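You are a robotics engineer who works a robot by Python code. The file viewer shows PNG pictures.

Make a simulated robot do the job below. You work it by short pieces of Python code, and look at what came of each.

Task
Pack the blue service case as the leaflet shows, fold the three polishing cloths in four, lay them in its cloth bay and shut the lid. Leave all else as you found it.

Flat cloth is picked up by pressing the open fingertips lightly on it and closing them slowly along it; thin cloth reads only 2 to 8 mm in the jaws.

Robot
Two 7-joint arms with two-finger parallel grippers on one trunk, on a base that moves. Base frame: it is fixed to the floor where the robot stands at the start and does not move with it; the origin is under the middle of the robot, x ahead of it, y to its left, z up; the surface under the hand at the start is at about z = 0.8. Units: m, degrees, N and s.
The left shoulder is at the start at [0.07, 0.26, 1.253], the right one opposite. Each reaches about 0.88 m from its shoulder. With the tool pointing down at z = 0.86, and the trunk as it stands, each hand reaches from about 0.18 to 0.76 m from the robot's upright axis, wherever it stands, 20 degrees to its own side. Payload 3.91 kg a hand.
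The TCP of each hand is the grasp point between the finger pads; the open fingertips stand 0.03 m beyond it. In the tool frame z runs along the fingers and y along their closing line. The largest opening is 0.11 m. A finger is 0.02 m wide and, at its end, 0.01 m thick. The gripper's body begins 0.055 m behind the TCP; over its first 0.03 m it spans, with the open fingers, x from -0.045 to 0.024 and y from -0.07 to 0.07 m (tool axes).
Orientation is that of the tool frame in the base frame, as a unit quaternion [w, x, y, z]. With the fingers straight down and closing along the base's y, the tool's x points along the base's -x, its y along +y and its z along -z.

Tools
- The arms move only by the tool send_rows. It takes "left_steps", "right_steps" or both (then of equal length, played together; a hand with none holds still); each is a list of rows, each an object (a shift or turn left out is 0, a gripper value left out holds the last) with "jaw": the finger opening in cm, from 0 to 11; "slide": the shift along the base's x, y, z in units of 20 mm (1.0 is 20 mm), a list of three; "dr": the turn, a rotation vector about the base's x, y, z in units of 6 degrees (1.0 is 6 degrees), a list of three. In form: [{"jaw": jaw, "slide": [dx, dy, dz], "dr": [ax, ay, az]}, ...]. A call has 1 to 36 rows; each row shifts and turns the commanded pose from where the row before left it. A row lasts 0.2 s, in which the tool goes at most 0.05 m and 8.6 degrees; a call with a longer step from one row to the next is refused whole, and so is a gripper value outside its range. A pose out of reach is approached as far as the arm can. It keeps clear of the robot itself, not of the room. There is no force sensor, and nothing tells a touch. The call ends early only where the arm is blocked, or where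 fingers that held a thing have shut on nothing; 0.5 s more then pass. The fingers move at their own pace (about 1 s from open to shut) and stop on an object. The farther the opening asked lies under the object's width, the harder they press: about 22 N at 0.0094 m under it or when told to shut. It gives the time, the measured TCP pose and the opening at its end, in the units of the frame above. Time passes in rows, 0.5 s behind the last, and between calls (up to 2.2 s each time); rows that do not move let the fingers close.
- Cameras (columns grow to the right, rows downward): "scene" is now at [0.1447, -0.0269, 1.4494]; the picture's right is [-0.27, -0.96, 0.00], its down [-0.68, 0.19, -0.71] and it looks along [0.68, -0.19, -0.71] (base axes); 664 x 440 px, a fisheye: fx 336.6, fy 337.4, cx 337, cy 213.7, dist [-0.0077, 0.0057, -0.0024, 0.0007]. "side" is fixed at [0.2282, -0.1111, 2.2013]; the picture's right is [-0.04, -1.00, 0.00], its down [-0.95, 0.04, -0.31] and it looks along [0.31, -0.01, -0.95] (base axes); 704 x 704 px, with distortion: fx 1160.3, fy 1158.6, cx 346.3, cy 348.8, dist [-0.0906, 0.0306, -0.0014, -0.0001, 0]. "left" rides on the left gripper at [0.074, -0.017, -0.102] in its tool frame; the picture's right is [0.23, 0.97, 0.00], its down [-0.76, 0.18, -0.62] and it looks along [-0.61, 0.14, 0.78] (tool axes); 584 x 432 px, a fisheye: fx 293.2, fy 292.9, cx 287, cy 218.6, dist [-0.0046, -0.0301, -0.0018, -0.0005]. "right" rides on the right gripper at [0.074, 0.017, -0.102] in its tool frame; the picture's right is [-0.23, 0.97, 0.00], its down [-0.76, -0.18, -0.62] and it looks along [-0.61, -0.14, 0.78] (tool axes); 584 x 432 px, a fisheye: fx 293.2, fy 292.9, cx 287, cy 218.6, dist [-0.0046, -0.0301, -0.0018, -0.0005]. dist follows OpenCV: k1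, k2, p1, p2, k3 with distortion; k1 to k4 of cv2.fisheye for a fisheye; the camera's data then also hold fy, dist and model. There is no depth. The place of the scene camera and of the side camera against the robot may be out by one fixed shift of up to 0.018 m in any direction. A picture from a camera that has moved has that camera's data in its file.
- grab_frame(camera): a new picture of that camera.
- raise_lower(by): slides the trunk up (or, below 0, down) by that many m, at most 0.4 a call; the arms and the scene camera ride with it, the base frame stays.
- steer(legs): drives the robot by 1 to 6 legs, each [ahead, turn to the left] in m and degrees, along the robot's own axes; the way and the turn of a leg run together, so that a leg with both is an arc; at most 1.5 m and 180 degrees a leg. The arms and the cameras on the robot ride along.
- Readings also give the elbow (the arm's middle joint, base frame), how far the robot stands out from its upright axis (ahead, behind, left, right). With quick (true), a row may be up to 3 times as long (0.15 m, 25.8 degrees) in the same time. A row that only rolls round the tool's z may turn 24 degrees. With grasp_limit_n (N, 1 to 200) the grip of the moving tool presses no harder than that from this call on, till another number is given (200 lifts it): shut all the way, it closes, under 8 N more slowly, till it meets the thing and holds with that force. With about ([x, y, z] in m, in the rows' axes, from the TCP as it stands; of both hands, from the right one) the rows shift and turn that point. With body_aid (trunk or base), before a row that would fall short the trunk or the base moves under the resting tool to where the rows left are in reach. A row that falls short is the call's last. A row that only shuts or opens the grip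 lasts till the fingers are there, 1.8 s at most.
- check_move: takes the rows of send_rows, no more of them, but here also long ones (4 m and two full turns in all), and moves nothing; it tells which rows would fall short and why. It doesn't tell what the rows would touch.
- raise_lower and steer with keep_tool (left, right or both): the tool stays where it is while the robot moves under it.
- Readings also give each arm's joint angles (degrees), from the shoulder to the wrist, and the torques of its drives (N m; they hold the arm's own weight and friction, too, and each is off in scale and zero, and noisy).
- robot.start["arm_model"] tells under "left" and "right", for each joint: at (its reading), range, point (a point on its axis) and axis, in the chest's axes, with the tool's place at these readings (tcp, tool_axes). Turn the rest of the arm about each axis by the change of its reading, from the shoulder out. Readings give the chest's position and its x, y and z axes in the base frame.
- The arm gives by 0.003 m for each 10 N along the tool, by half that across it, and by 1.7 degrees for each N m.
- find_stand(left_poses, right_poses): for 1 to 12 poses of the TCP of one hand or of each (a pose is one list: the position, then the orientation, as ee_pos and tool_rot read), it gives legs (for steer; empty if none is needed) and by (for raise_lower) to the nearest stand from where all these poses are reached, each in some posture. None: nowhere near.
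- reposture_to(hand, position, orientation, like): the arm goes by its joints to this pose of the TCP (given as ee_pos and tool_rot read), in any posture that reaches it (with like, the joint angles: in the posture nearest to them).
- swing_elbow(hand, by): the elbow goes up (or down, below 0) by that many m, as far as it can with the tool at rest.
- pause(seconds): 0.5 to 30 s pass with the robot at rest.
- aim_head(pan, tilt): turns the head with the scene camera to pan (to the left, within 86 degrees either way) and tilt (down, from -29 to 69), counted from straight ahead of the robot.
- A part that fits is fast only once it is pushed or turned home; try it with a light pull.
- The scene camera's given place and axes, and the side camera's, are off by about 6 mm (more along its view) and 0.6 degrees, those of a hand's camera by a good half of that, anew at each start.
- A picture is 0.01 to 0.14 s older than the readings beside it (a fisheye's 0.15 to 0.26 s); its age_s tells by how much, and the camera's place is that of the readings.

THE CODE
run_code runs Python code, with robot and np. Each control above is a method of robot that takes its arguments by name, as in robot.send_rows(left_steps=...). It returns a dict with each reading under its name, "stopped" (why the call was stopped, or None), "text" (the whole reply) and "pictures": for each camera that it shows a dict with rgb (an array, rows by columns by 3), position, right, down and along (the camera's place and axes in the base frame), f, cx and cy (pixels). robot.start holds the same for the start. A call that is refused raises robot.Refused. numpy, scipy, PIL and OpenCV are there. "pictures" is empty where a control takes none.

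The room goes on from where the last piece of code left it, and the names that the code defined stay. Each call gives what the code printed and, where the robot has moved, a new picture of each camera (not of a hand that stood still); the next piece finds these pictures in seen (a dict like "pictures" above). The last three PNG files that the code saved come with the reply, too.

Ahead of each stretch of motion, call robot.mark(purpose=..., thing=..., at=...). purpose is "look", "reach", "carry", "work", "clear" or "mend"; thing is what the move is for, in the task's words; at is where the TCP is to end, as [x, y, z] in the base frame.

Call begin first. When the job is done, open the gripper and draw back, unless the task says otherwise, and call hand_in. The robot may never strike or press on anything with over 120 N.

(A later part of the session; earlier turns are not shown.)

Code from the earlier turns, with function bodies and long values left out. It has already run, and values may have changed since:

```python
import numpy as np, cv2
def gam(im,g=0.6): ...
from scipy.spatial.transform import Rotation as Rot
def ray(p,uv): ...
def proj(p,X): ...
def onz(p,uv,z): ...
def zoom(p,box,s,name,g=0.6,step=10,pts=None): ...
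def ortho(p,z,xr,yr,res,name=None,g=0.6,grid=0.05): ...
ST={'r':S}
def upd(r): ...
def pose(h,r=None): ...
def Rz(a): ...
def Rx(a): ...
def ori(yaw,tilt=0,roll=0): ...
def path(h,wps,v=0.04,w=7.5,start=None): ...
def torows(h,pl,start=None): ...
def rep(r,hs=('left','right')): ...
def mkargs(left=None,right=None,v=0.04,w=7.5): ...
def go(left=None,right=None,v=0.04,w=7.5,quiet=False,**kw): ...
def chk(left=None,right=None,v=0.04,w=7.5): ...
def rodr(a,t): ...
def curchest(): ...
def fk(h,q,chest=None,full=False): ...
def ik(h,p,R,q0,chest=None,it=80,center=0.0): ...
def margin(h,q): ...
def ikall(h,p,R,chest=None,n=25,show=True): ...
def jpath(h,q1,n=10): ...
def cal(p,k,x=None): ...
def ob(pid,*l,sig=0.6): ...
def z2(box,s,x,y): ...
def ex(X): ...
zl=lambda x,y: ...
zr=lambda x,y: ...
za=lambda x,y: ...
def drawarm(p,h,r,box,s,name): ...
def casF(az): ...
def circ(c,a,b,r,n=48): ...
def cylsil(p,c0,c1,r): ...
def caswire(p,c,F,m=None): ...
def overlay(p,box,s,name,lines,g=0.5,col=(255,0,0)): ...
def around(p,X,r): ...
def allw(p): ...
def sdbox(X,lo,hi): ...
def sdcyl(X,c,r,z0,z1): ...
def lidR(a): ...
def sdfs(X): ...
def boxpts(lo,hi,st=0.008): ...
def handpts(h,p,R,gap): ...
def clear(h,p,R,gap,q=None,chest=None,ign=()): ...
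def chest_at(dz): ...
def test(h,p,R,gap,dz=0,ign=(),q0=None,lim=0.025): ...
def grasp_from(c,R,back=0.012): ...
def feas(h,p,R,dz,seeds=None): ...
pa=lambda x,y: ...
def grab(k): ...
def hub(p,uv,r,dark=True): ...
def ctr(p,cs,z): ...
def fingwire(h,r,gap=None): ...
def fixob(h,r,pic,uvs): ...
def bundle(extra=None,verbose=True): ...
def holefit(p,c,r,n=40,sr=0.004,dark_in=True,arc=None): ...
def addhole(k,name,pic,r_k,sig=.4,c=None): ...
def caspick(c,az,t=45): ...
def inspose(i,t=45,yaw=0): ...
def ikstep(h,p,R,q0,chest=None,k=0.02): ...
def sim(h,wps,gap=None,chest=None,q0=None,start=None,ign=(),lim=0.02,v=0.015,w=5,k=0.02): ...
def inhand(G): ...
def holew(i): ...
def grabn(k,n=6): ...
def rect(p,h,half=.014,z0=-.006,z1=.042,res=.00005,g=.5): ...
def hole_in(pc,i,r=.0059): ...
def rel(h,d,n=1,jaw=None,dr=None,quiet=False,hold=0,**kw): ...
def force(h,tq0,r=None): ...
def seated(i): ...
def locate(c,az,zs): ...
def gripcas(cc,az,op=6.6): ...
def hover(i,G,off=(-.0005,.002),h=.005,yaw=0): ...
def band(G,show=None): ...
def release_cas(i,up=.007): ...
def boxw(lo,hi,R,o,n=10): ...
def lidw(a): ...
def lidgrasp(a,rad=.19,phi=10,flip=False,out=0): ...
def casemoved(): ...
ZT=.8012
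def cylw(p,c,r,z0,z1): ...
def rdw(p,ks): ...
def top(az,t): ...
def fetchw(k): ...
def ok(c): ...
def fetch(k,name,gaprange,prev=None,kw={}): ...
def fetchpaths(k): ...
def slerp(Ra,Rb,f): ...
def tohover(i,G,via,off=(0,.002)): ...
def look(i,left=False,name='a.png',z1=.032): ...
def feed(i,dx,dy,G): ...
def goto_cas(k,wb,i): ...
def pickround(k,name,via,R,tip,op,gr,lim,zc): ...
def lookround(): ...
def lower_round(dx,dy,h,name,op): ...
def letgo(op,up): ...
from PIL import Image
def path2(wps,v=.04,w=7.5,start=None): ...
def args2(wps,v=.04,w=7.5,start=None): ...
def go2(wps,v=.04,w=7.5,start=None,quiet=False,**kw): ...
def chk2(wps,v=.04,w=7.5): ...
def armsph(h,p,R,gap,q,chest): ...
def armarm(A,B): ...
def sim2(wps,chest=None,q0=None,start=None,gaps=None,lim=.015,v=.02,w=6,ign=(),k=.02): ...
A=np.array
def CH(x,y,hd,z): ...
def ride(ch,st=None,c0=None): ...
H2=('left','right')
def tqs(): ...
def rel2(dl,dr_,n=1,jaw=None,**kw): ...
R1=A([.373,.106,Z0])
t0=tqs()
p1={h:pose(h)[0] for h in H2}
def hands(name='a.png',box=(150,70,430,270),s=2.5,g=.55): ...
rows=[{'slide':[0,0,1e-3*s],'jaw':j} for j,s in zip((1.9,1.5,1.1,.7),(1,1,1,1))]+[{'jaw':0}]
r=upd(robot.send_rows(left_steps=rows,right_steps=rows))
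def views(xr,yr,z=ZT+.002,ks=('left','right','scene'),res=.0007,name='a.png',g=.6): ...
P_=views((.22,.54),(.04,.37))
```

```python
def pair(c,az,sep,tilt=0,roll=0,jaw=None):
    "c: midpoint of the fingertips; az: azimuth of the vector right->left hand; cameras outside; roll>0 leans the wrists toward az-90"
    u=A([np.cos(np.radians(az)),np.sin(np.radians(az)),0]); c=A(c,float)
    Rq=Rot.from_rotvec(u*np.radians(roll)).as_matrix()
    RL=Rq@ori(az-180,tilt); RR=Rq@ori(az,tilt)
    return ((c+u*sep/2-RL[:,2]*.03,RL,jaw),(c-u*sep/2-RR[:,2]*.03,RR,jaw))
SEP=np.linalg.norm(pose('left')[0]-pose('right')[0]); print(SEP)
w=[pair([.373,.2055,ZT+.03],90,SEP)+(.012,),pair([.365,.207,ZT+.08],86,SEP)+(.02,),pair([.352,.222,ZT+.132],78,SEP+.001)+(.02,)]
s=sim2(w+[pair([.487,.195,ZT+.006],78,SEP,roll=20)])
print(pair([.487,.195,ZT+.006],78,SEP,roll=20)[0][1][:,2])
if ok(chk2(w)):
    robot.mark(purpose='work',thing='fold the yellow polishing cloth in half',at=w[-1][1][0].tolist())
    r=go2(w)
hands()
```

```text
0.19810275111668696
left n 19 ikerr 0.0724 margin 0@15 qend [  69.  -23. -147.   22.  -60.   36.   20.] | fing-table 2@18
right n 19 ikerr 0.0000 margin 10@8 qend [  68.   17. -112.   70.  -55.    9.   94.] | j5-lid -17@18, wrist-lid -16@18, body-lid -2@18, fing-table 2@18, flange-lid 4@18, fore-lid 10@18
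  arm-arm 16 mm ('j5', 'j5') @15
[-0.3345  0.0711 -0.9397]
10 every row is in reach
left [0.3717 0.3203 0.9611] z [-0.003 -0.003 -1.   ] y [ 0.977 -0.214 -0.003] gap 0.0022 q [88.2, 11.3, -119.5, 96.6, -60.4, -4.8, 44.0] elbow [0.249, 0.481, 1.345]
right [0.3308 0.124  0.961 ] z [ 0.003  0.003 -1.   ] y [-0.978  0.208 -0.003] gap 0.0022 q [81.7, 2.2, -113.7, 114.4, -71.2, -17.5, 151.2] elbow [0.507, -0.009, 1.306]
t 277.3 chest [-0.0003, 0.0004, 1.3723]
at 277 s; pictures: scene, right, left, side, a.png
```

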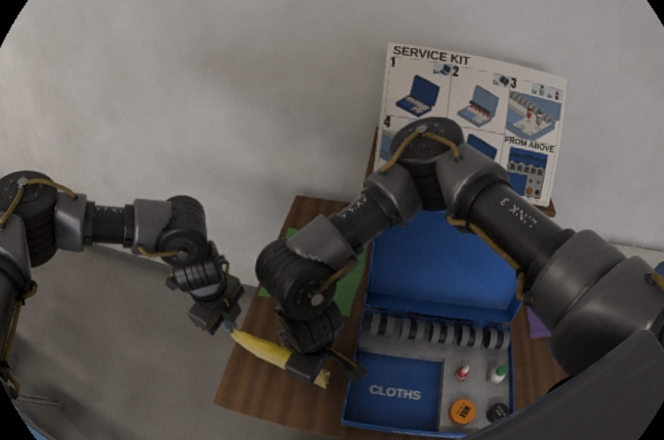

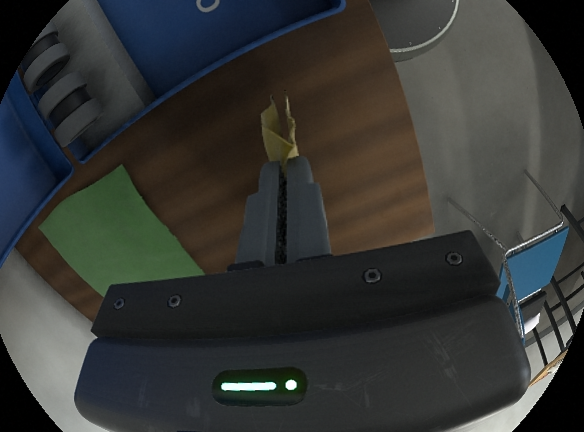

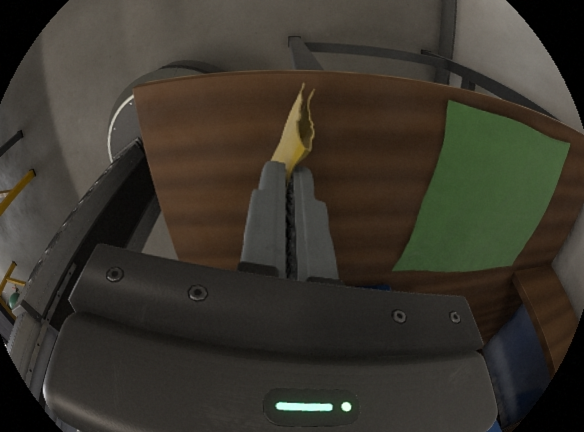

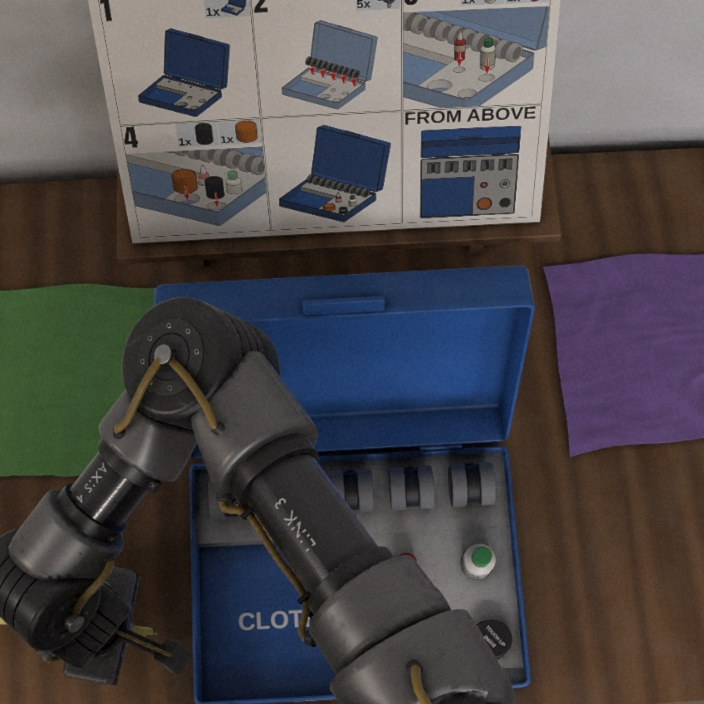

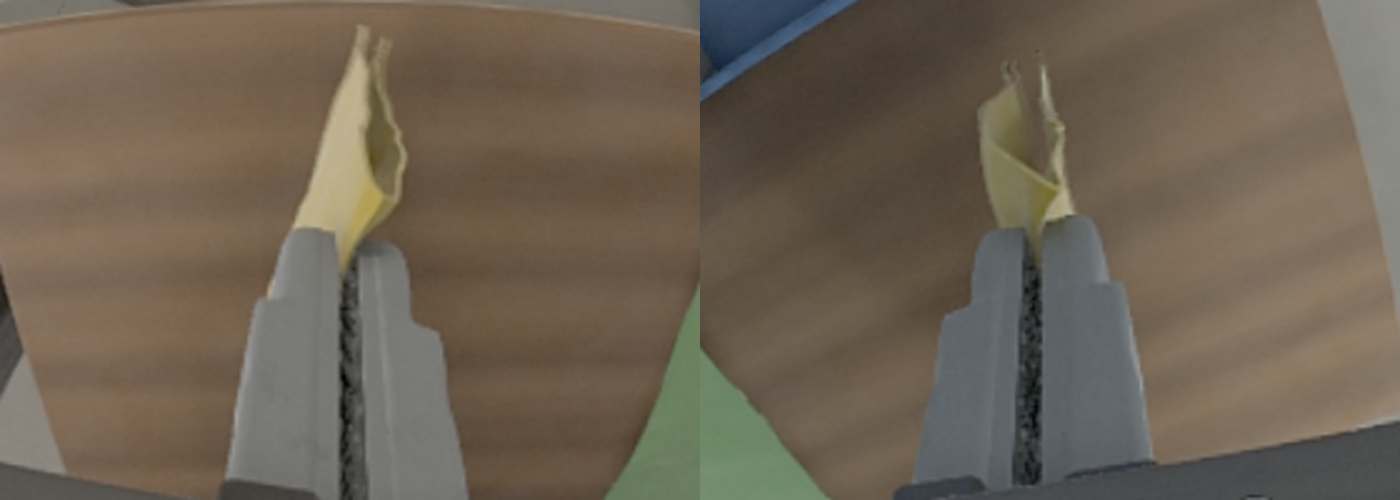

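```python
def laydown(c_end,az,sep,hang=.110,z0=ZT,roll=-22,tilt=0,hend=.008,extra=.012):
    "waypoints: hover, touch, lay toward the side az+90 (toward the robot for az=90); c_end = xy of fingertips at the end"
    d=A([np.cos(np.radians(az+90)),np.sin(np.radians(az+90)),0]); c=np.r_[c_end,z0]; L=hang-hend+extra
    return [pair(c-d*(L+.012)+[0,0,hang+.018],az,sep,tilt)+(.03,),
            pair(c-d*L+[0,0,hang],az,sep,tilt)+(.012,),
            pair(c-d*L*.5+[0,0,(hang+hend)/2+.003],az,sep,tilt,roll*.5)+(.016,),
            pair(c+[0,0,hend],az,sep,tilt,roll)+(.016,)]
w=laydown([.368,.220],78,SEP+.001)
for x in w: print(x[0][0].round(3),x[1][0].round(3))
s=sim2(w)
if ok(chk2(w)):
    robot.mark(purpose='work',thing='fold the yellow polishing cloth in half',at=w[-1][1][0].tolist())
    r=go2(w)
P_=views((.28,.56),(.03,.38))
```

```text
[0.512 0.291 0.959] [0.471 0.096 0.959]
[0.5   0.294 0.941] [0.459 0.099 0.941]
[0.439 0.307 0.893] [0.397 0.112 0.893]
[0.378 0.32  0.837] [0.336 0.125 0.837]
left n 19 ikerr 0.0000 margin 14@7 qend [  65.   22. -114.   92.  -33.  -32.   16.] | fing-table 4@18
right n 19 ikerr 0.0000 margin 3@18 qend [  65.  -12. -127.   90.  -81.  -36.  155.] | fing-table 4@18
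  arm-arm 41 mm ('wrist', 'j5') @18
18 every row is in reach
left [0.3775 0.3197 0.8363] z [ 0.363 -0.083 -0.928] y [ 0.908 -0.192  0.372] gap 0.0022 q [69.8, 19.6, -123.5, 92.1, -28.2, -29.9, 21.4] elbow [0.189, 0.511, 1.231]
right [0.3368 0.1245 0.8368] z [ 0.363 -0.079 -0.928] y [-0.909  0.19  -0.372] gap 0.0022 q [65.9, -13.3, -128.8, 90.3, -78.9, -34.4, 155.3] elbow [0.417, 0.053, 1.207]
t 282.9 chest [0.0008, -0.0006, 1.3729]
at 283 s; pictures: scene, right, left, side, a.png
```

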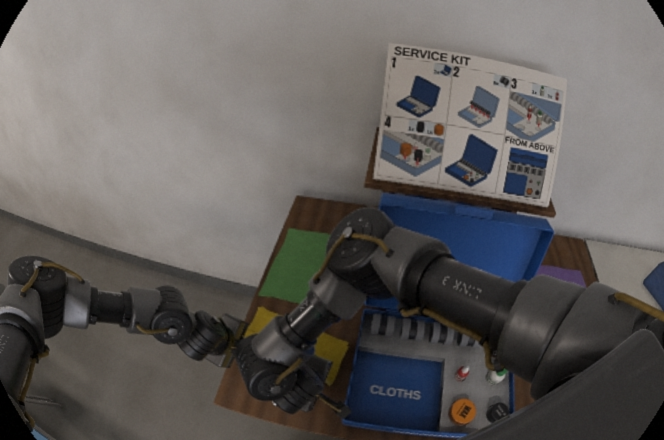

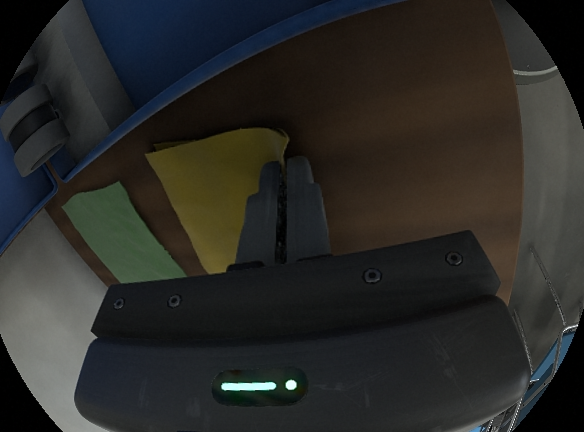

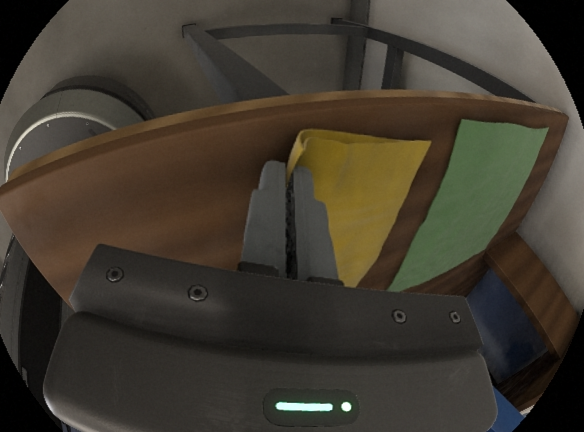

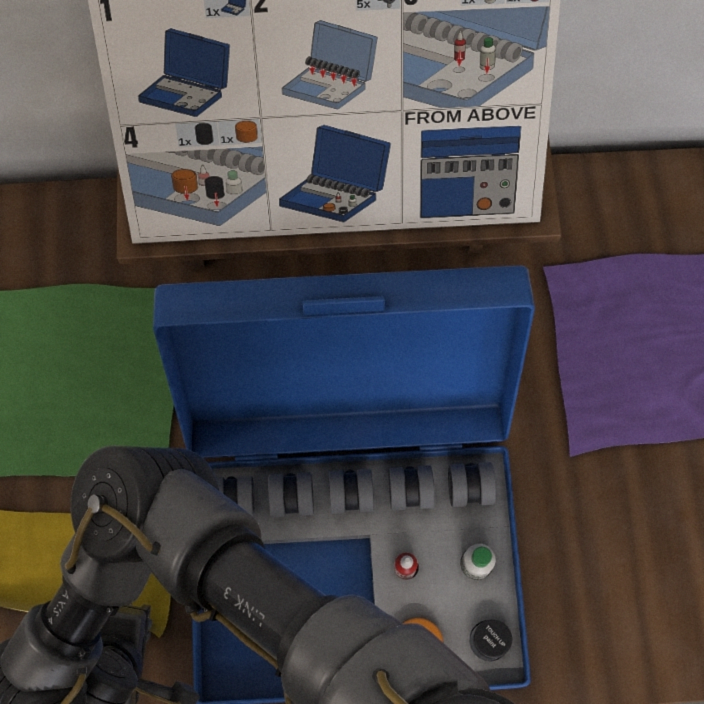

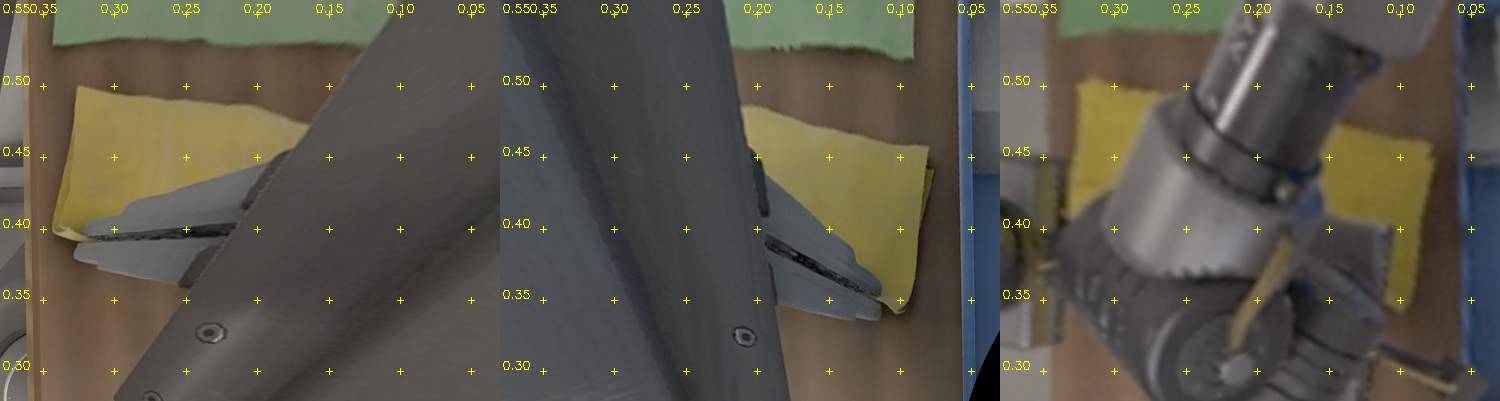

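```python
a=zoom(P_['left'],(270,110,450,230),4,'a.png',g=.5); b=zoom(P_['right'],(130,100,310,220),4,'a.png',g=.4)
Image.fromarray(np.hstack([a,b])).save('a.png')
```

```text
at 283 s; pictures: a.png
```

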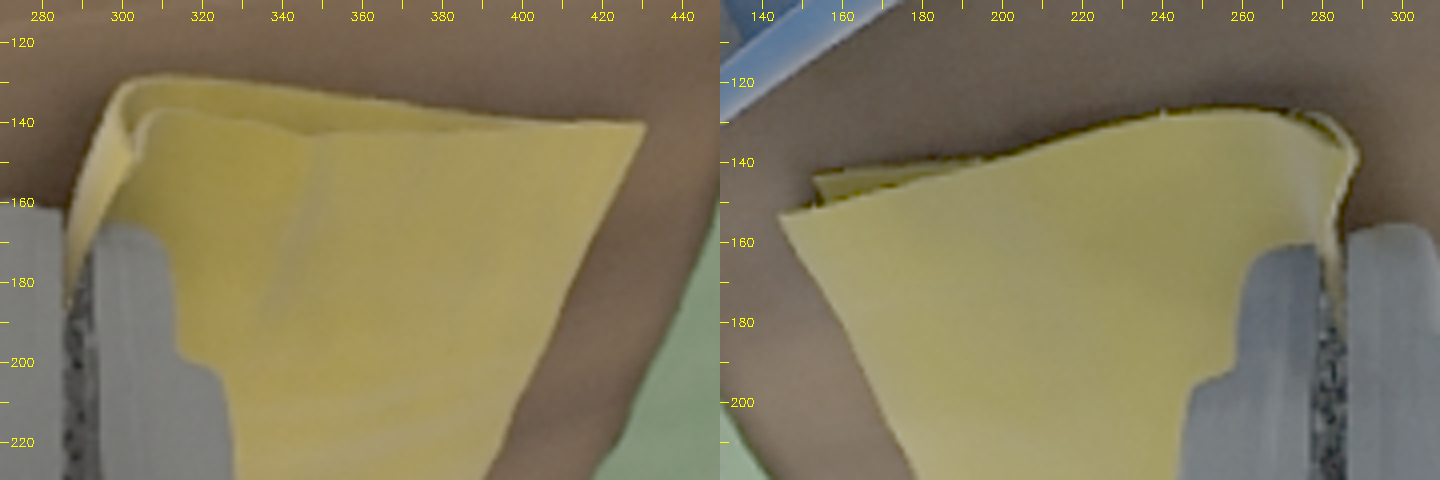

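```python
w=[pair([.356,.2225,ZT+.022],78,SEP,0,-22,3.2)+(.012,),pair([.375,.217,ZT+.05],95,.19,4,-10,4.5),pair([.40,.212,ZT+.06],135,.14,10,0),pair([.412,.210,ZT+.05],168,.068,15)]
s=sim2(w+[pair([.412,.210,ZT+.002],168,.068,15),pair([.412,.210,ZT+.17],168,.068,15,0,0)],gaps={'left':.03,'right':.03})
if ok(chk2(w,w=8)):
    robot.mark(purpose='clear',thing='yellow polishing cloth',at=w[0][1][0].tolist())
    r=upd(robot.send_rows(left_steps=[{'jaw':2.4}],right_steps=[{'jaw':2.4}]))
    robot.mark(purpose='reach',thing='yellow polishing cloth, middle of the strip',at=w[-1][1][0].tolist())
    r=go2(w,w=8)
    P_=views((.28,.56),(.03,.38))
```

```text
left n 31 ikerr 0.0000 margin 6@30 qend [ 77.   9. -97. 111. -78. -29. 149.] | fing-table -1@21
right n 31 ikerr 0.0000 margin 1@0 qend [  85.    8. -106.   82.  -67.   11.   25.] | fing-table -1@21
  arm-arm 32 mm ('body', 'body') @18
16 every row is in reach
left [0.3717 0.2182 0.8801] z [ 0.246 -0.051 -0.968] y [ 0.203  0.979 -0.   ] gap 0.045 q [63.8, 9.4, -102.9, 94.8, -62.1, -36.9, 128.2] elbow [0.222, 0.448, 1.2]
right [0.4531 0.2011 0.8811] z [-0.255  0.057 -0.965] y [-0.211 -0.978 -0.002] gap 0.0446 q [79.2, 0.5, -126.7, 69.0, -45.8, 15.8, 24.1] elbow [0.499, -0.005, 1.284]
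t 287.5 chest [0.0003, -0.0001, 1.373]
at 287 s; pictures: scene, right, left, side, a.png
```

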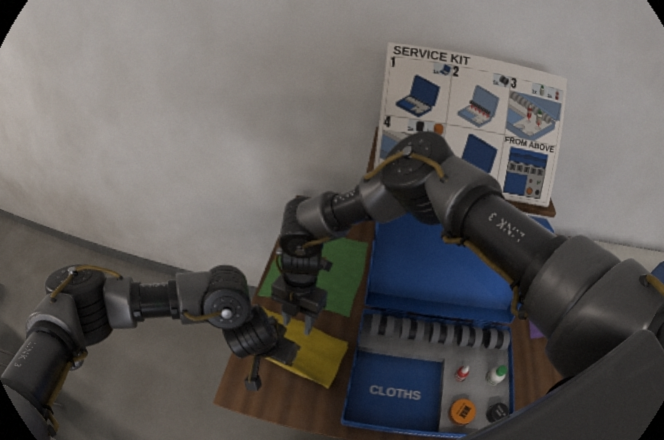

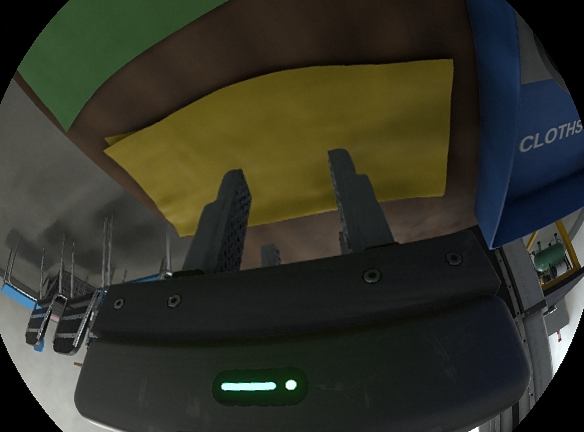

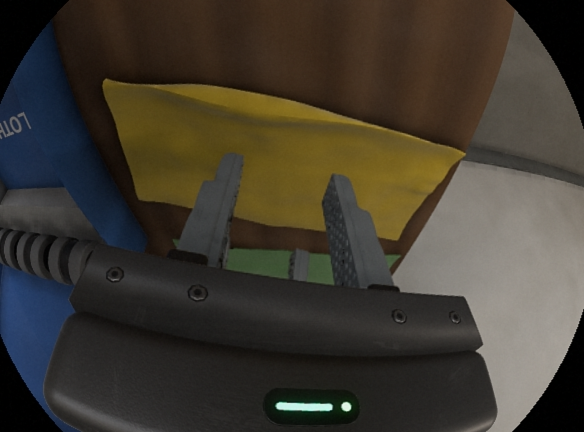

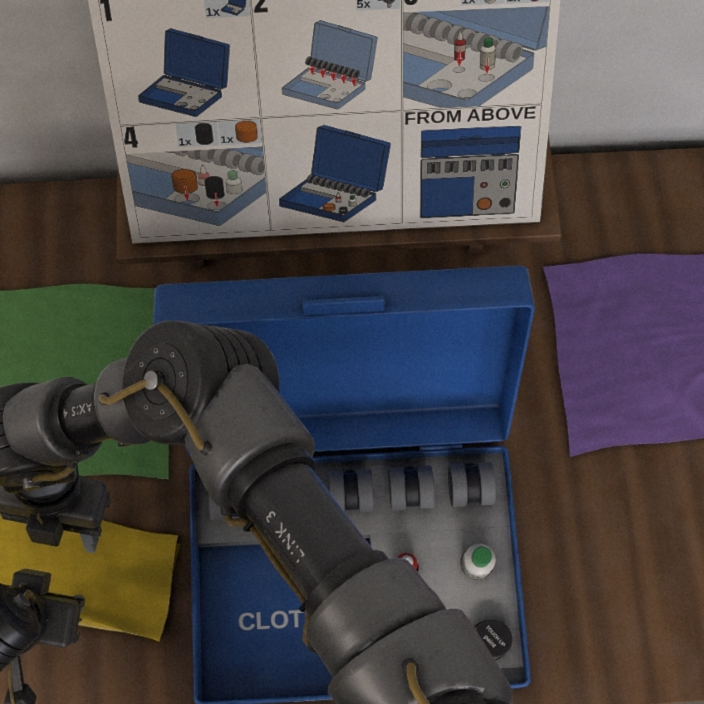

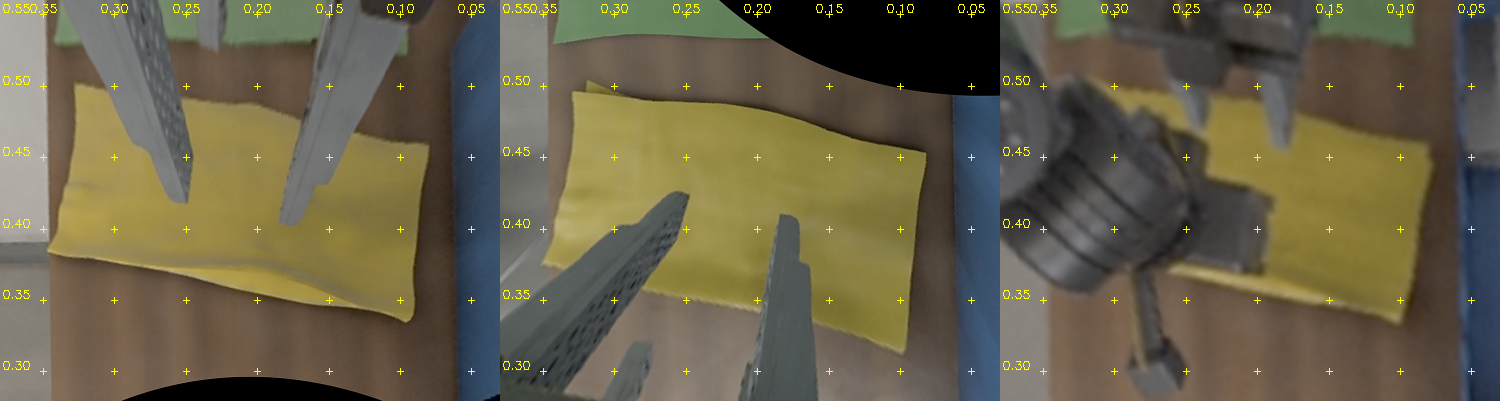

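```python
def pinch(c,az,sep,tilt,thing,op=4.5,zc=ZT,pre=[],press=.0024):
    h0=.0075*np.sin(np.radians(tilt)); P=lambda z:pair([c[0],c[1],zc+h0+z],az,sep,tilt,0,op)
    w=pre+[P(.02),P(.005)+(.01,),P(-press)+(.004,)]
    sim2(w)
    if not ok(chk2(w,w=8)): return
    robot.mark(purpose='reach',thing=thing,at=w[-1][1][0].tolist())
    r=go2(w,w=8,quiet=True)
    if r['stopped']: return
    for h,x in zip(H2,w[-1]): p,R=pose(h); print(h,'lag',((p-x[0])*1000).round(1),'tip',(p+R[:,2]*.03).round(4))
    robot.mark(purpose='work',thing='pinch the '+thing,at=w[-1][1][0].tolist())
    js=list(np.arange(op-.35,1.15,-.35))+[.7]
    rows=[{'slide':[0,0,1e-3*(-1)**i],'jaw':float(j)} for i,j in enumerate(js)]+[{'jaw':0}]
    r=upd(robot.send_rows(left_steps=rows,right_steps=rows)); print(r['stopped'],r['t'],'gaps',r['left_finger_gap'],r['right_finger_gap'])
    return r
C2=[.4175,.214]
r=pinch(C2,169.5,.072,15,'yellow polishing cloth')
P_=views((.28,.56),(.03,.38)); hands('b.png',box=(100,40,480,270),s=2)
```

```text
left n 4 ikerr 0.0000 margin 25@0 qend [  58.   10. -104.   87.  -53.  -38.  118.] | fing-table -3@3
right n 4 ikerr 0.0000 margin 20@3 qend [  71.   -3. -126.   53.  -48.   18.   13.] | fing-table -3@3
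  arm-arm 33 mm ('body', 'body') @0
5 every row is in reach
left lag [-0.1  0.2  3.6] tip [0.3822 0.2208 0.8044]
right lag [-0.3 -0.1  3.9] tip [0.4527 0.2074 0.8046]
None 294.4 gaps 0.0076 0.004
at 294 s; pictures: scene, right, left, side, a.png, b.png
```

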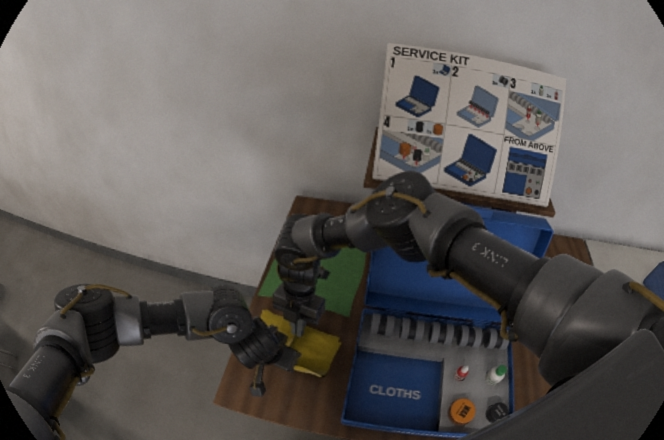

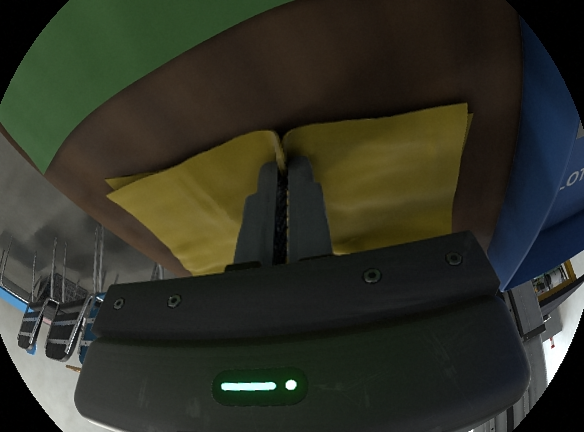

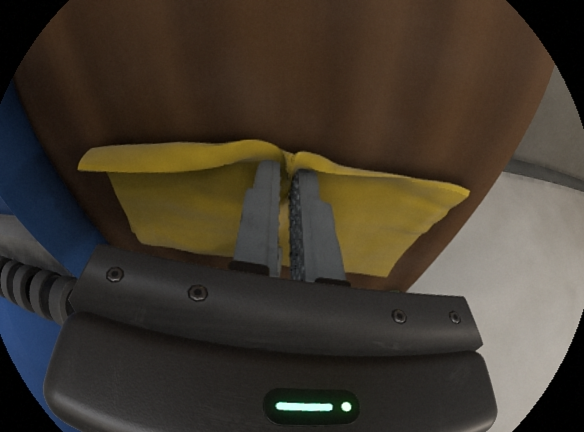

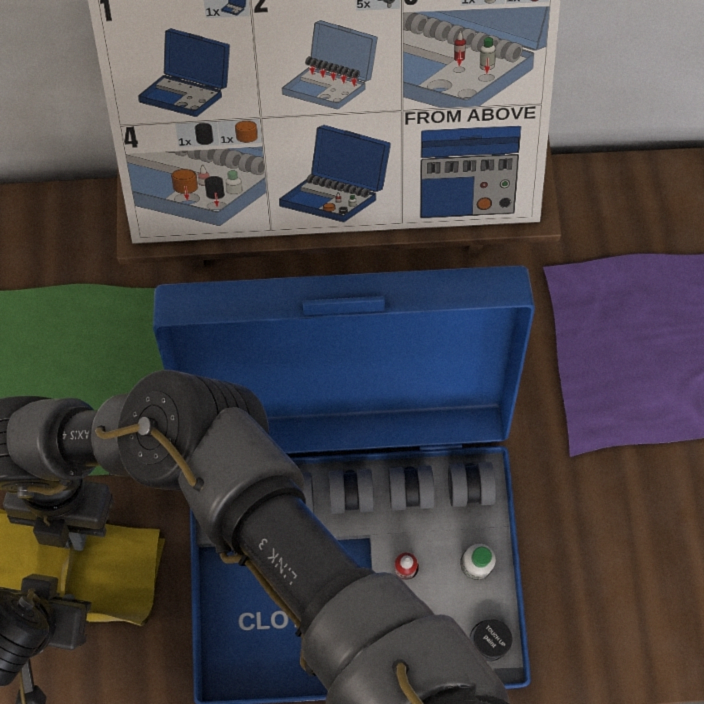

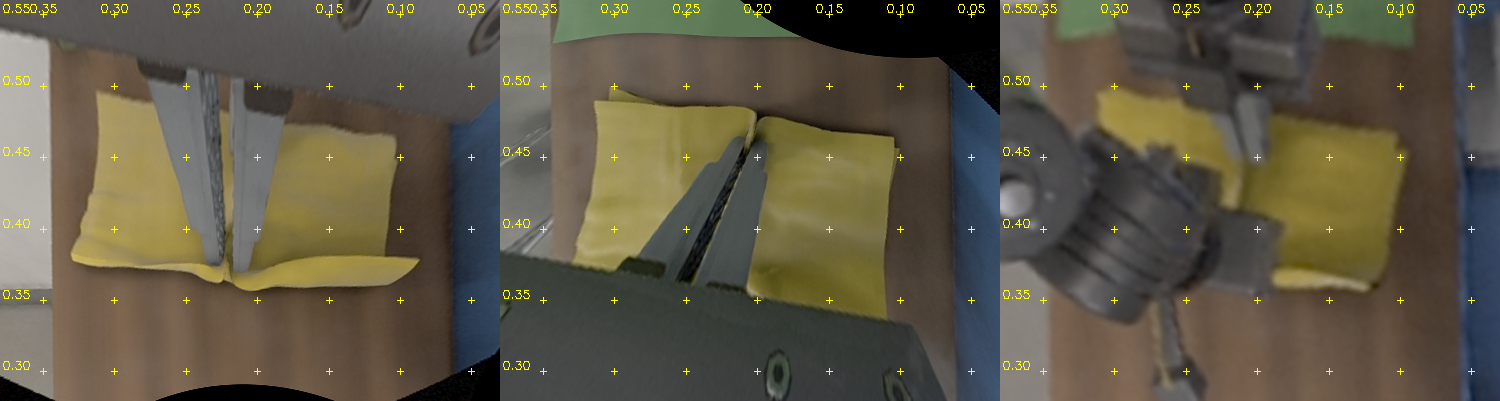

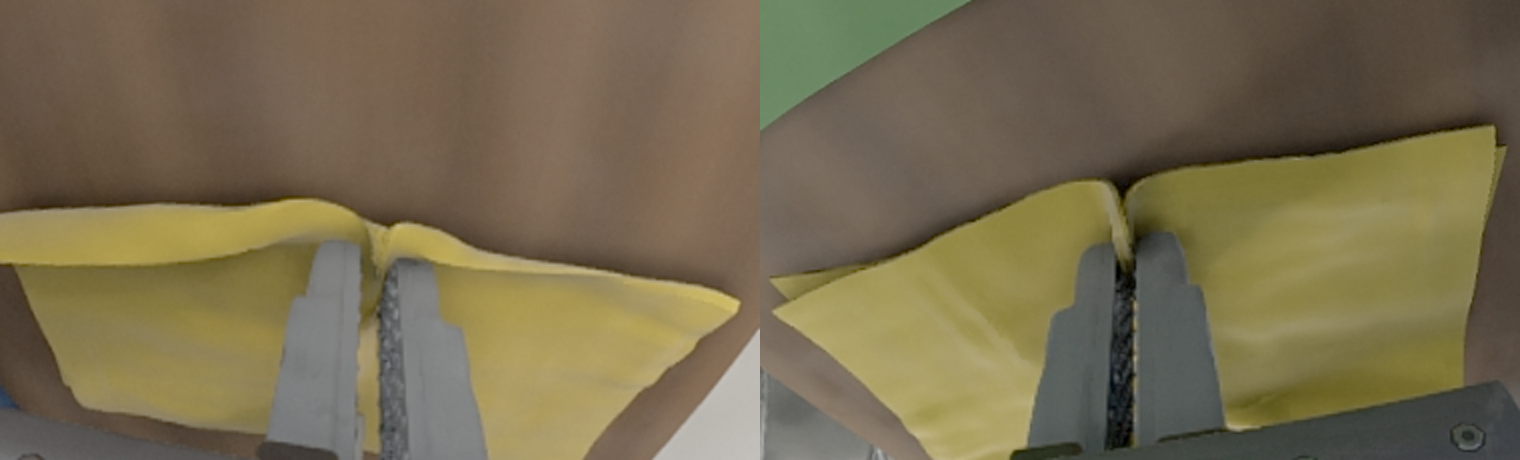

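```python
S2=.0718
w=[pair([*C2,ZT+.03],169.5,S2,15)+(.012,),pair([.416,.212,ZT+.09],169.5,S2,15)+(.02,),pair([.41,.205,ZT+.175],150,S2,15)+(.025,)]
s=sim2(w)
if ok(chk2(w)):
    robot.mark(purpose='work',thing='fold the yellow polishing cloth in four',at=w[-1][1][0].tolist())
    r=go2(w)
hands('b.png',box=(150,20,430,240),s=2.7)
ps=grabn('scene',4); zoom(ps,(200,260,380,420),5,'a.png',g=.6);
```

```text
left n 11 ikerr 0.0000 margin 12@8 qend [ 78.  13. -98. 110. -71. -23. 125.] | fing-table 14@0
right n 11 ikerr 0.0000 margin 19@10 qend [  84.   14. -103.   91.  -65.    4.   45.] | fing-table 14@0
  arm-arm 34 mm ('body', 'body') @8
11 every row is in reach
left [0.372  0.2276 1.0014] z [ 0.219 -0.126 -0.968] y [ 0.493  0.87  -0.001] gap 0.0061 q [79.2, 12.5, -100.0, 109.9, -69.6, -23.0, 125.8] elbow [0.24, 0.481, 1.298]
right [0.4473 0.1823 1.0014] z [-0.223  0.132 -0.966] y [-0.499 -0.867 -0.003] gap 0.0036 q [85.7, 13.2, -107.5, 92.3, -60.6, 5.3, 46.8] elbow [0.541, -0.073, 1.336]
t 297.1 chest [-0.0003, -0.0005, 1.3732]
at 298 s; pictures: scene, right, left, side, b.png, a.png
```

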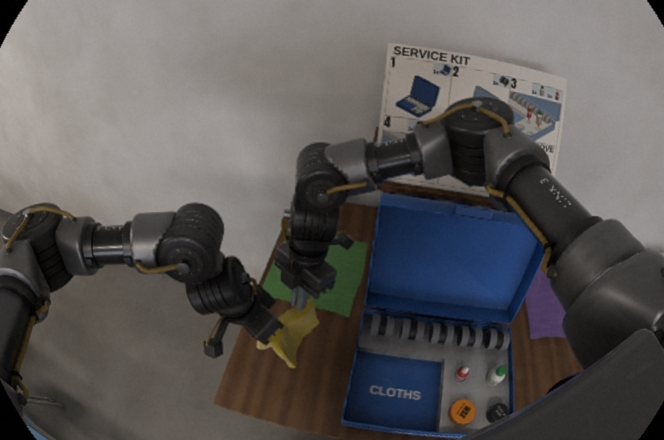

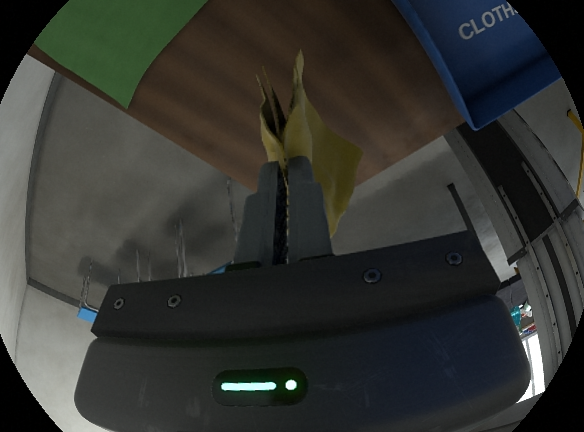

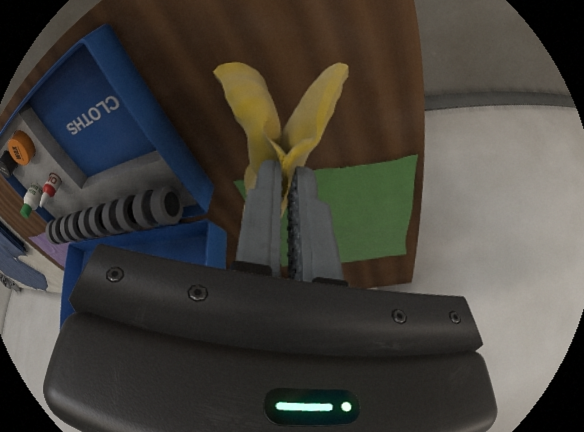

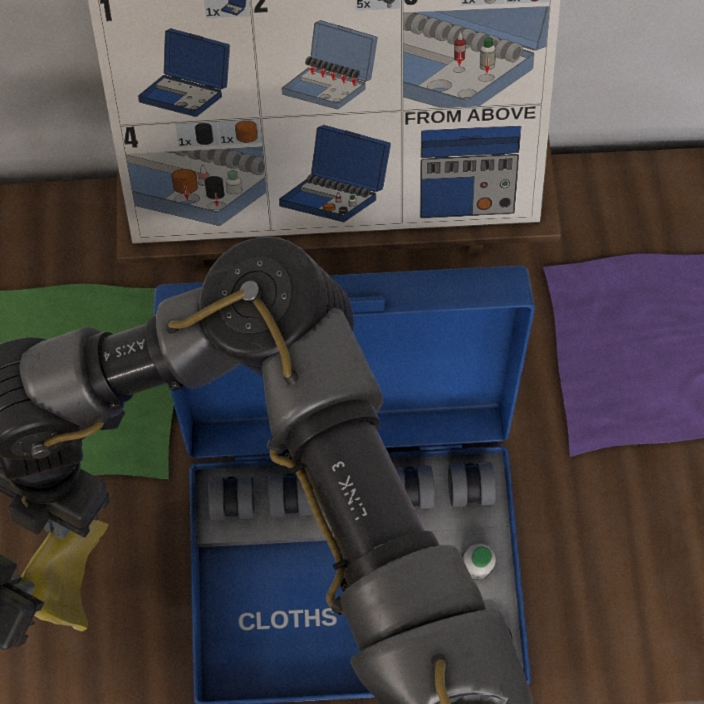

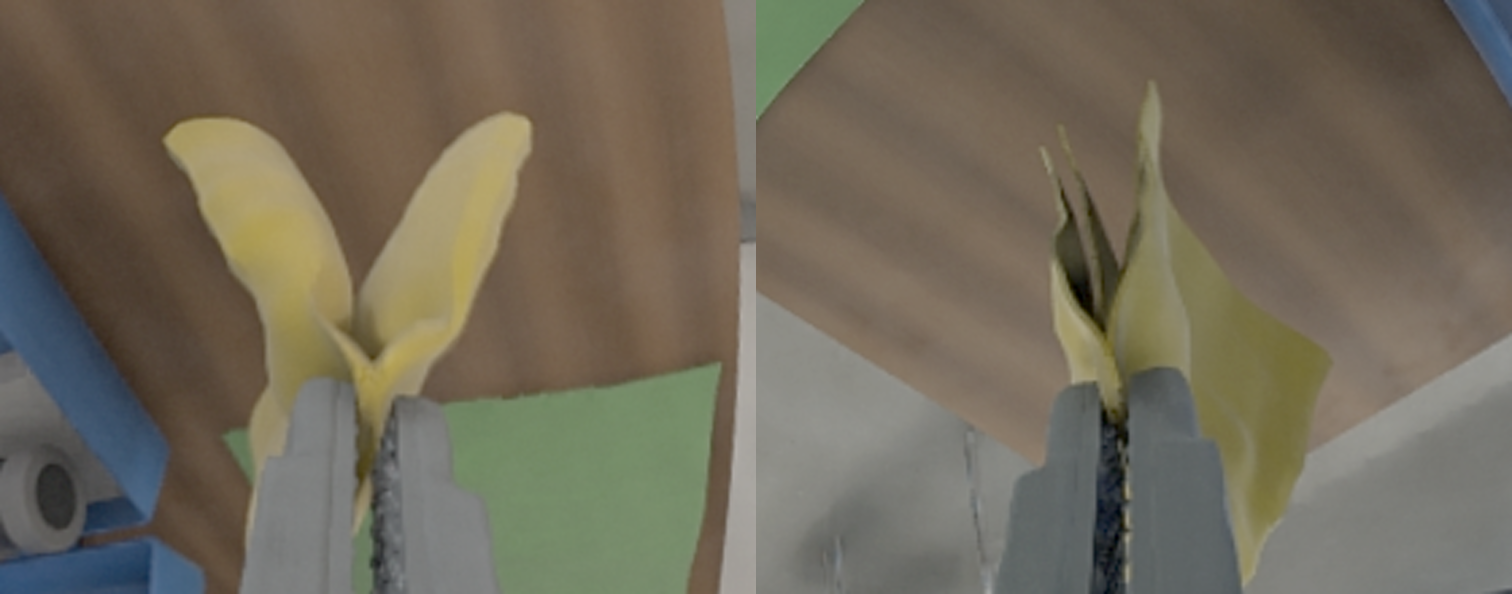

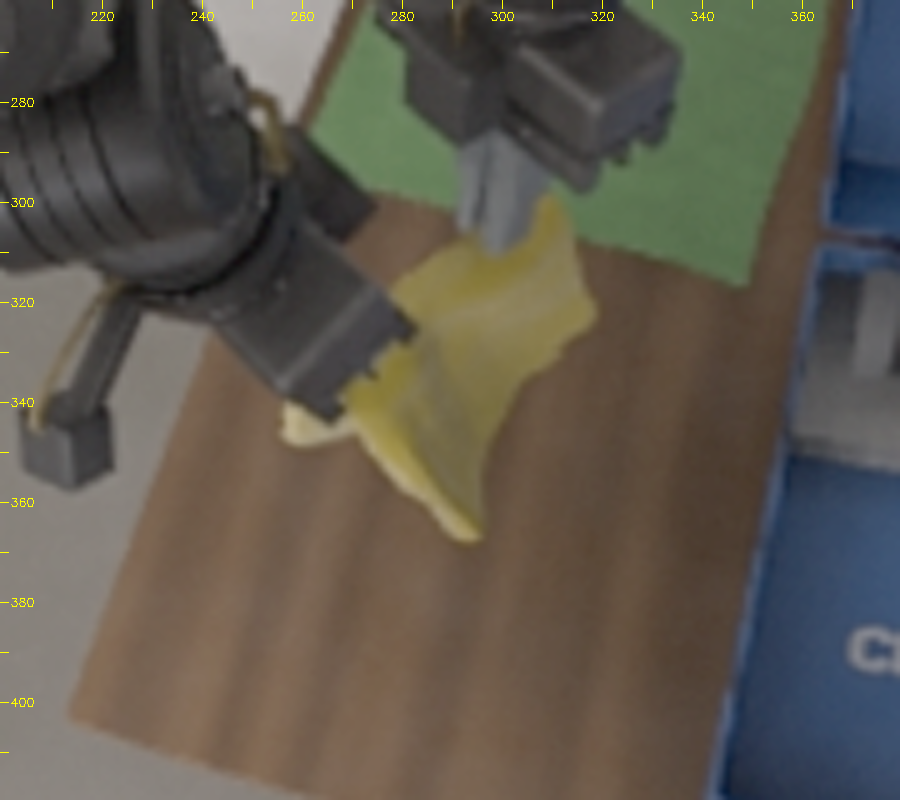

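```python
P_={k:cal(grabn(k,3),k) for k in ('left','right','scene','side')}
def tips(): return {h:pose(h)[0]+pose(h)[1][:,2]*.03 for h in H2}
def pairframe():
    t=tips(); c=(t['left']+t['right'])/2; u=t['left']-t['right']; u[2]=0; u/=np.linalg.norm(u); return c,A([np.cross([0,0,1],u),u,[0,0,1]])
def tri_(obs):
    M=np.zeros((3,3)); b=np.zeros(3)
    for k,uv in obs.items():
        d=ray(P_[k],uv); d=d/np.linalg.norm(d); N=np.eye(3)-np.outer(d,d); M+=N; b+=N@P_[k]['position']
    X=np.linalg.solve(M,b); return X,[np.round(np.linalg.norm(proj(P_[k],X[None])[0]-uv),1) for k,uv in obs.items()]
c,Fm=pairframe()
for nm,o in dict(A={'left':(215,69),'scene':(296,367),'right':(362,152),'side':(86,629)},B={'left':(347,66),'scene':(257,347)},C={'right':(300,49),'scene':(319,322),'side':(107,522)}).items():
    X,e=tri_(o); print(nm,X.round(3),'lead,left,up',(Fm@(X-c)).round(3),e)
zoom(P_['side'],(0,490,150,660),5,'a.png',g=.6);
```

```text
A [0.343 0.173 0.876] lead,left,up [ 0.062  0.04  -0.096] [np.float64(2.2), np.float64(1.9), np.float64(0.9), np.float64(1.9)]
B [0.371 0.27  0.864] lead,left,up [-0.035  0.066 -0.108] [np.float64(0.1), np.float64(0.0)]
C [0.46  0.15  0.882] lead,left,up [ 0.02  -0.072 -0.09 ] [np.float64(0.9), np.float64(0.9), np.float64(1.3)]
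at 298 s; pictures: a.png
```

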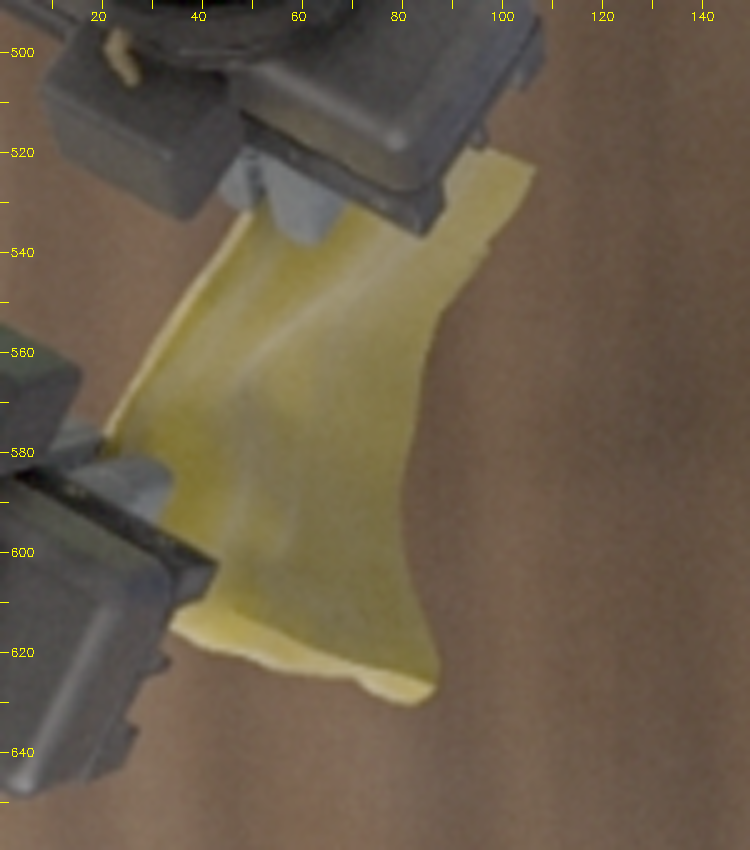

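```python
ZF=.805
def wipe(yc,sep,tilt,zend=.0,xend=.413,az=90.9):
    pts=[(.213,.950,.03),(.217,.918,.016),(.262,.895,.016),(.30,.872,.016),(.338,.846+zend*.5,.016),(.372,.826+zend,.014),(xend,.8155+zend,.012)]
    return [pair([x,yc,z],az,sep,tilt)+(v,) for x,z,v in pts]
q0={h:ST['r'][h+'_joint angles'] for h in H2}
for bx,hd,cz in ((0,-7,1.373),(0,-7,1.425),(-.05,-7,1.373),(-.10,-7,1.373),(-.10,-4,1.373)):
    print('== base',bx,hd,cz); ch=CH(bx,bx*.18,hd,cz); st=ride(ch,None,(A([0,0,cz]),curchest()[1]))
    s=sim2(wipe(-.047,S2,15),chest=ch,start=st,lim=.02)
```

```text
== base 0 -7 1.373
left n 29 ikerr 0.0000 margin 5@12 qend [  63.   16. -109.   93.  -48.  -25.   77.] | body-c0 5@28, fing-insert 7@28, fing-table 12@28
right n 29 ikerr 0.0000 margin 3@12 qend [  63.   14. -106.   88.  -51.  -18.   59.] | body-c2 4@28, fing-insert 7@28, fing-table 12@28, body-c1 16@28
  arm-arm 10 mm ('j5', 'j5') @12
== base 0 -7 1.425
left n 29 ikerr 0.0000 margin 12@12 qend [  56.   15. -107.   84.  -44.  -25.   66.] | body-c0 5@28, fing-insert 7@28, fing-table 12@28
right n 29 ikerr 0.0000 margin 12@12 qend [  56.   12. -104.   77.  -48.  -18.   49.] | body-c2 4@28, fing-insert 7@28, fing-table 12@28, body-c1 16@28
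  arm-arm 24 mm ('j5', 'j5') @12
== base -0.05 -7 1.373
left n 27 ikerr 0.0000 margin 9@10 qend [  64.   16. -107.   85.  -49.  -18.   70.] | body-c0 5@26, fing-insert 7@26, fing-table 12@26
right n 27 ikerr 0.0000 margin 11@10 qend [  65.    9. -106.   75.  -51.  -11.   54.] | body-c2 4@26, fing-insert 7@26, fing-table 12@26, body-c1 16@26
  arm-arm 34 mm ('body', 'body') @4
== base -0.1 -7 1.373
left n 25 ikerr 0.0000 margin 14@8 qend [  65.   15. -105.   75.  -49.  -11.   63.] | body-c0 5@24, fing-insert 7@24, fing-table 12@24
right n 25 ikerr 0.0000 margin 20@8 qend [  66.    3. -107.   60.  -51.   -2.   49.] | body-c2 4@24, fing-insert 7@24, fing-table 12@24, body-c1 16@24
  arm-arm 34 mm ('body', 'body') @3
== base -0.1 -4 1.373
left n 25 ikerr 0.0000 margin 15@0 qend [  66.   11. -106.   71.  -49.   -9.   61.] | body-c0 5@24, fing-insert 7@24, fing-table 12@24
right n 25 ikerr 0.0000 margin 17@8 qend [  66.    8. -106.   65.  -51.   -4.   51.] | body-c2 4@24, fing-insert 7@24, fing-table 12@24, body-c1 16@24
  arm-arm 33 mm ('body', 'body') @3
at 298 s; pictures: none, as the robot has not moved
```

```python
def after(legs,ch=None):
    c,C=ch or curchest(); c=c.copy(); hd=np.degrees(np.arctan2(C[1,0],C[0,0]))
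    for s_,t in legs:
        k=np.sinc(np.radians(t)/2/np.pi); a=np.radians(hd+t/2); c+=s_*k*A([np.cos(a),np.sin(a),0]); hd+=t
    return (c,Rz(hd)),hd
def heading(): C=curchest()[1]; return np.degrees(np.arctan2(C[1,0],C[0,0]))
def back(ch,x):
    "point that the base move to ch carries to x"
    c,C=curchest(); return c+C@ch[1].T@(A(x,float)-ch[0])
legs=[[-.06,-34]]; ch,hd=after(legs); print(ch[0],hd)
c0=back(ch,[.218,-.047,.976]); print(c0)
w=[pair(c0,90.9+34,S2,15)+(.03,)]
s=sim2(w); s=sim2(wipe(-.047,S2,15,xend=.408),chest=ch,q0=s['q0'],start=ride(ch,s['start']),lim=.02)
if ok(chk2(w)):
    robot.mark(purpose='carry',thing='yellow polishing cloth to the cloth bay',at=[.408,-.09,.845])
    r=go2(w)
    if not r['stopped']:
        r=upd(robot.steer(legs=legs)); rep(r,H2); print(r['stopped'],heading(),tips())
hands('b.png',box=(150,20,430,240),s=2.7)
```

```text
[-0.0583 -0.0118  1.3732] -5.992222422153969
[0.2486 0.125  0.9761]
left n 10 ikerr 0.0000 margin 7@9 qend [  82.    4. -112.  137.  -69.  -33.  134.] | 
right n 10 ikerr 0.0000 margin 9@9 qend [  81.   10. -110.  135.  -66.  -28.  112.] | 
  arm-arm 34 mm ('body', 'body') @4
left n 17 ikerr 0.0000 margin 9@0 qend [  65.   15. -107.   84.  -48.  -17.   69.] | body-c0 7@16, fing-insert 7@16, fing-table 12@16
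right n 17 ikerr 0.0000 margin 10@0 qend [  65.   10. -107.   76.  -51.  -10.   55.] | body-c2 4@16, fing-insert 7@16, fing-table 12@16, body-c1 18@16
  arm-arm 36 mm ('body', 'body') @1
7 every row is in reach
left [0.2234 0.1618 1.005 ] z [ 0.143 -0.214 -0.966] y [ 0.822  0.57  -0.004] gap 0.0061 q [82.0, 3.8, -112.3, 136.5, -68.1, -32.6, 133.6] elbow [0.272, 0.435, 1.309]
right [0.2736 0.0896 1.0044] z [-0.152  0.211 -0.966] y [-0.819 -0.573  0.003] gap 0.0036 q [80.7, 10.3, -109.6, 134.6, -65.8, -27.3, 110.8] elbow [0.53, -0.057, 1.302]
t 300.3 chest [-0.001, -0.0001, 1.3729]
left [ 0.2177 -0.0011  1.0049] z [ 0.    -0.258 -0.966] y [ 1.     0.022 -0.006] gap 0.0061 q [82.0, 3.8, -112.3, 136.6, -68.2, -32.7, 133.8] elbow [0.409, 0.201, 1.308]
right [ 0.2205 -0.089   1.0043] z [-0.011  0.261 -0.965] y [-1.    -0.018  0.006] gap 0.0036 q [80.8, 10.3, -109.6, 134.5, -65.8, -27.1, 111.2] elbow [0.352, -0.352, 1.302]
t 302.7 chest [-0.0581, -0.0124, 1.3729]
None -5.525884539222354 {'left': array([ 0.2177, -0.0088,  0.9759]), 'right': array([ 0.2202, -0.0812,  0.9753])}
at 303 s; pictures: scene, right, left, side, b.png
```

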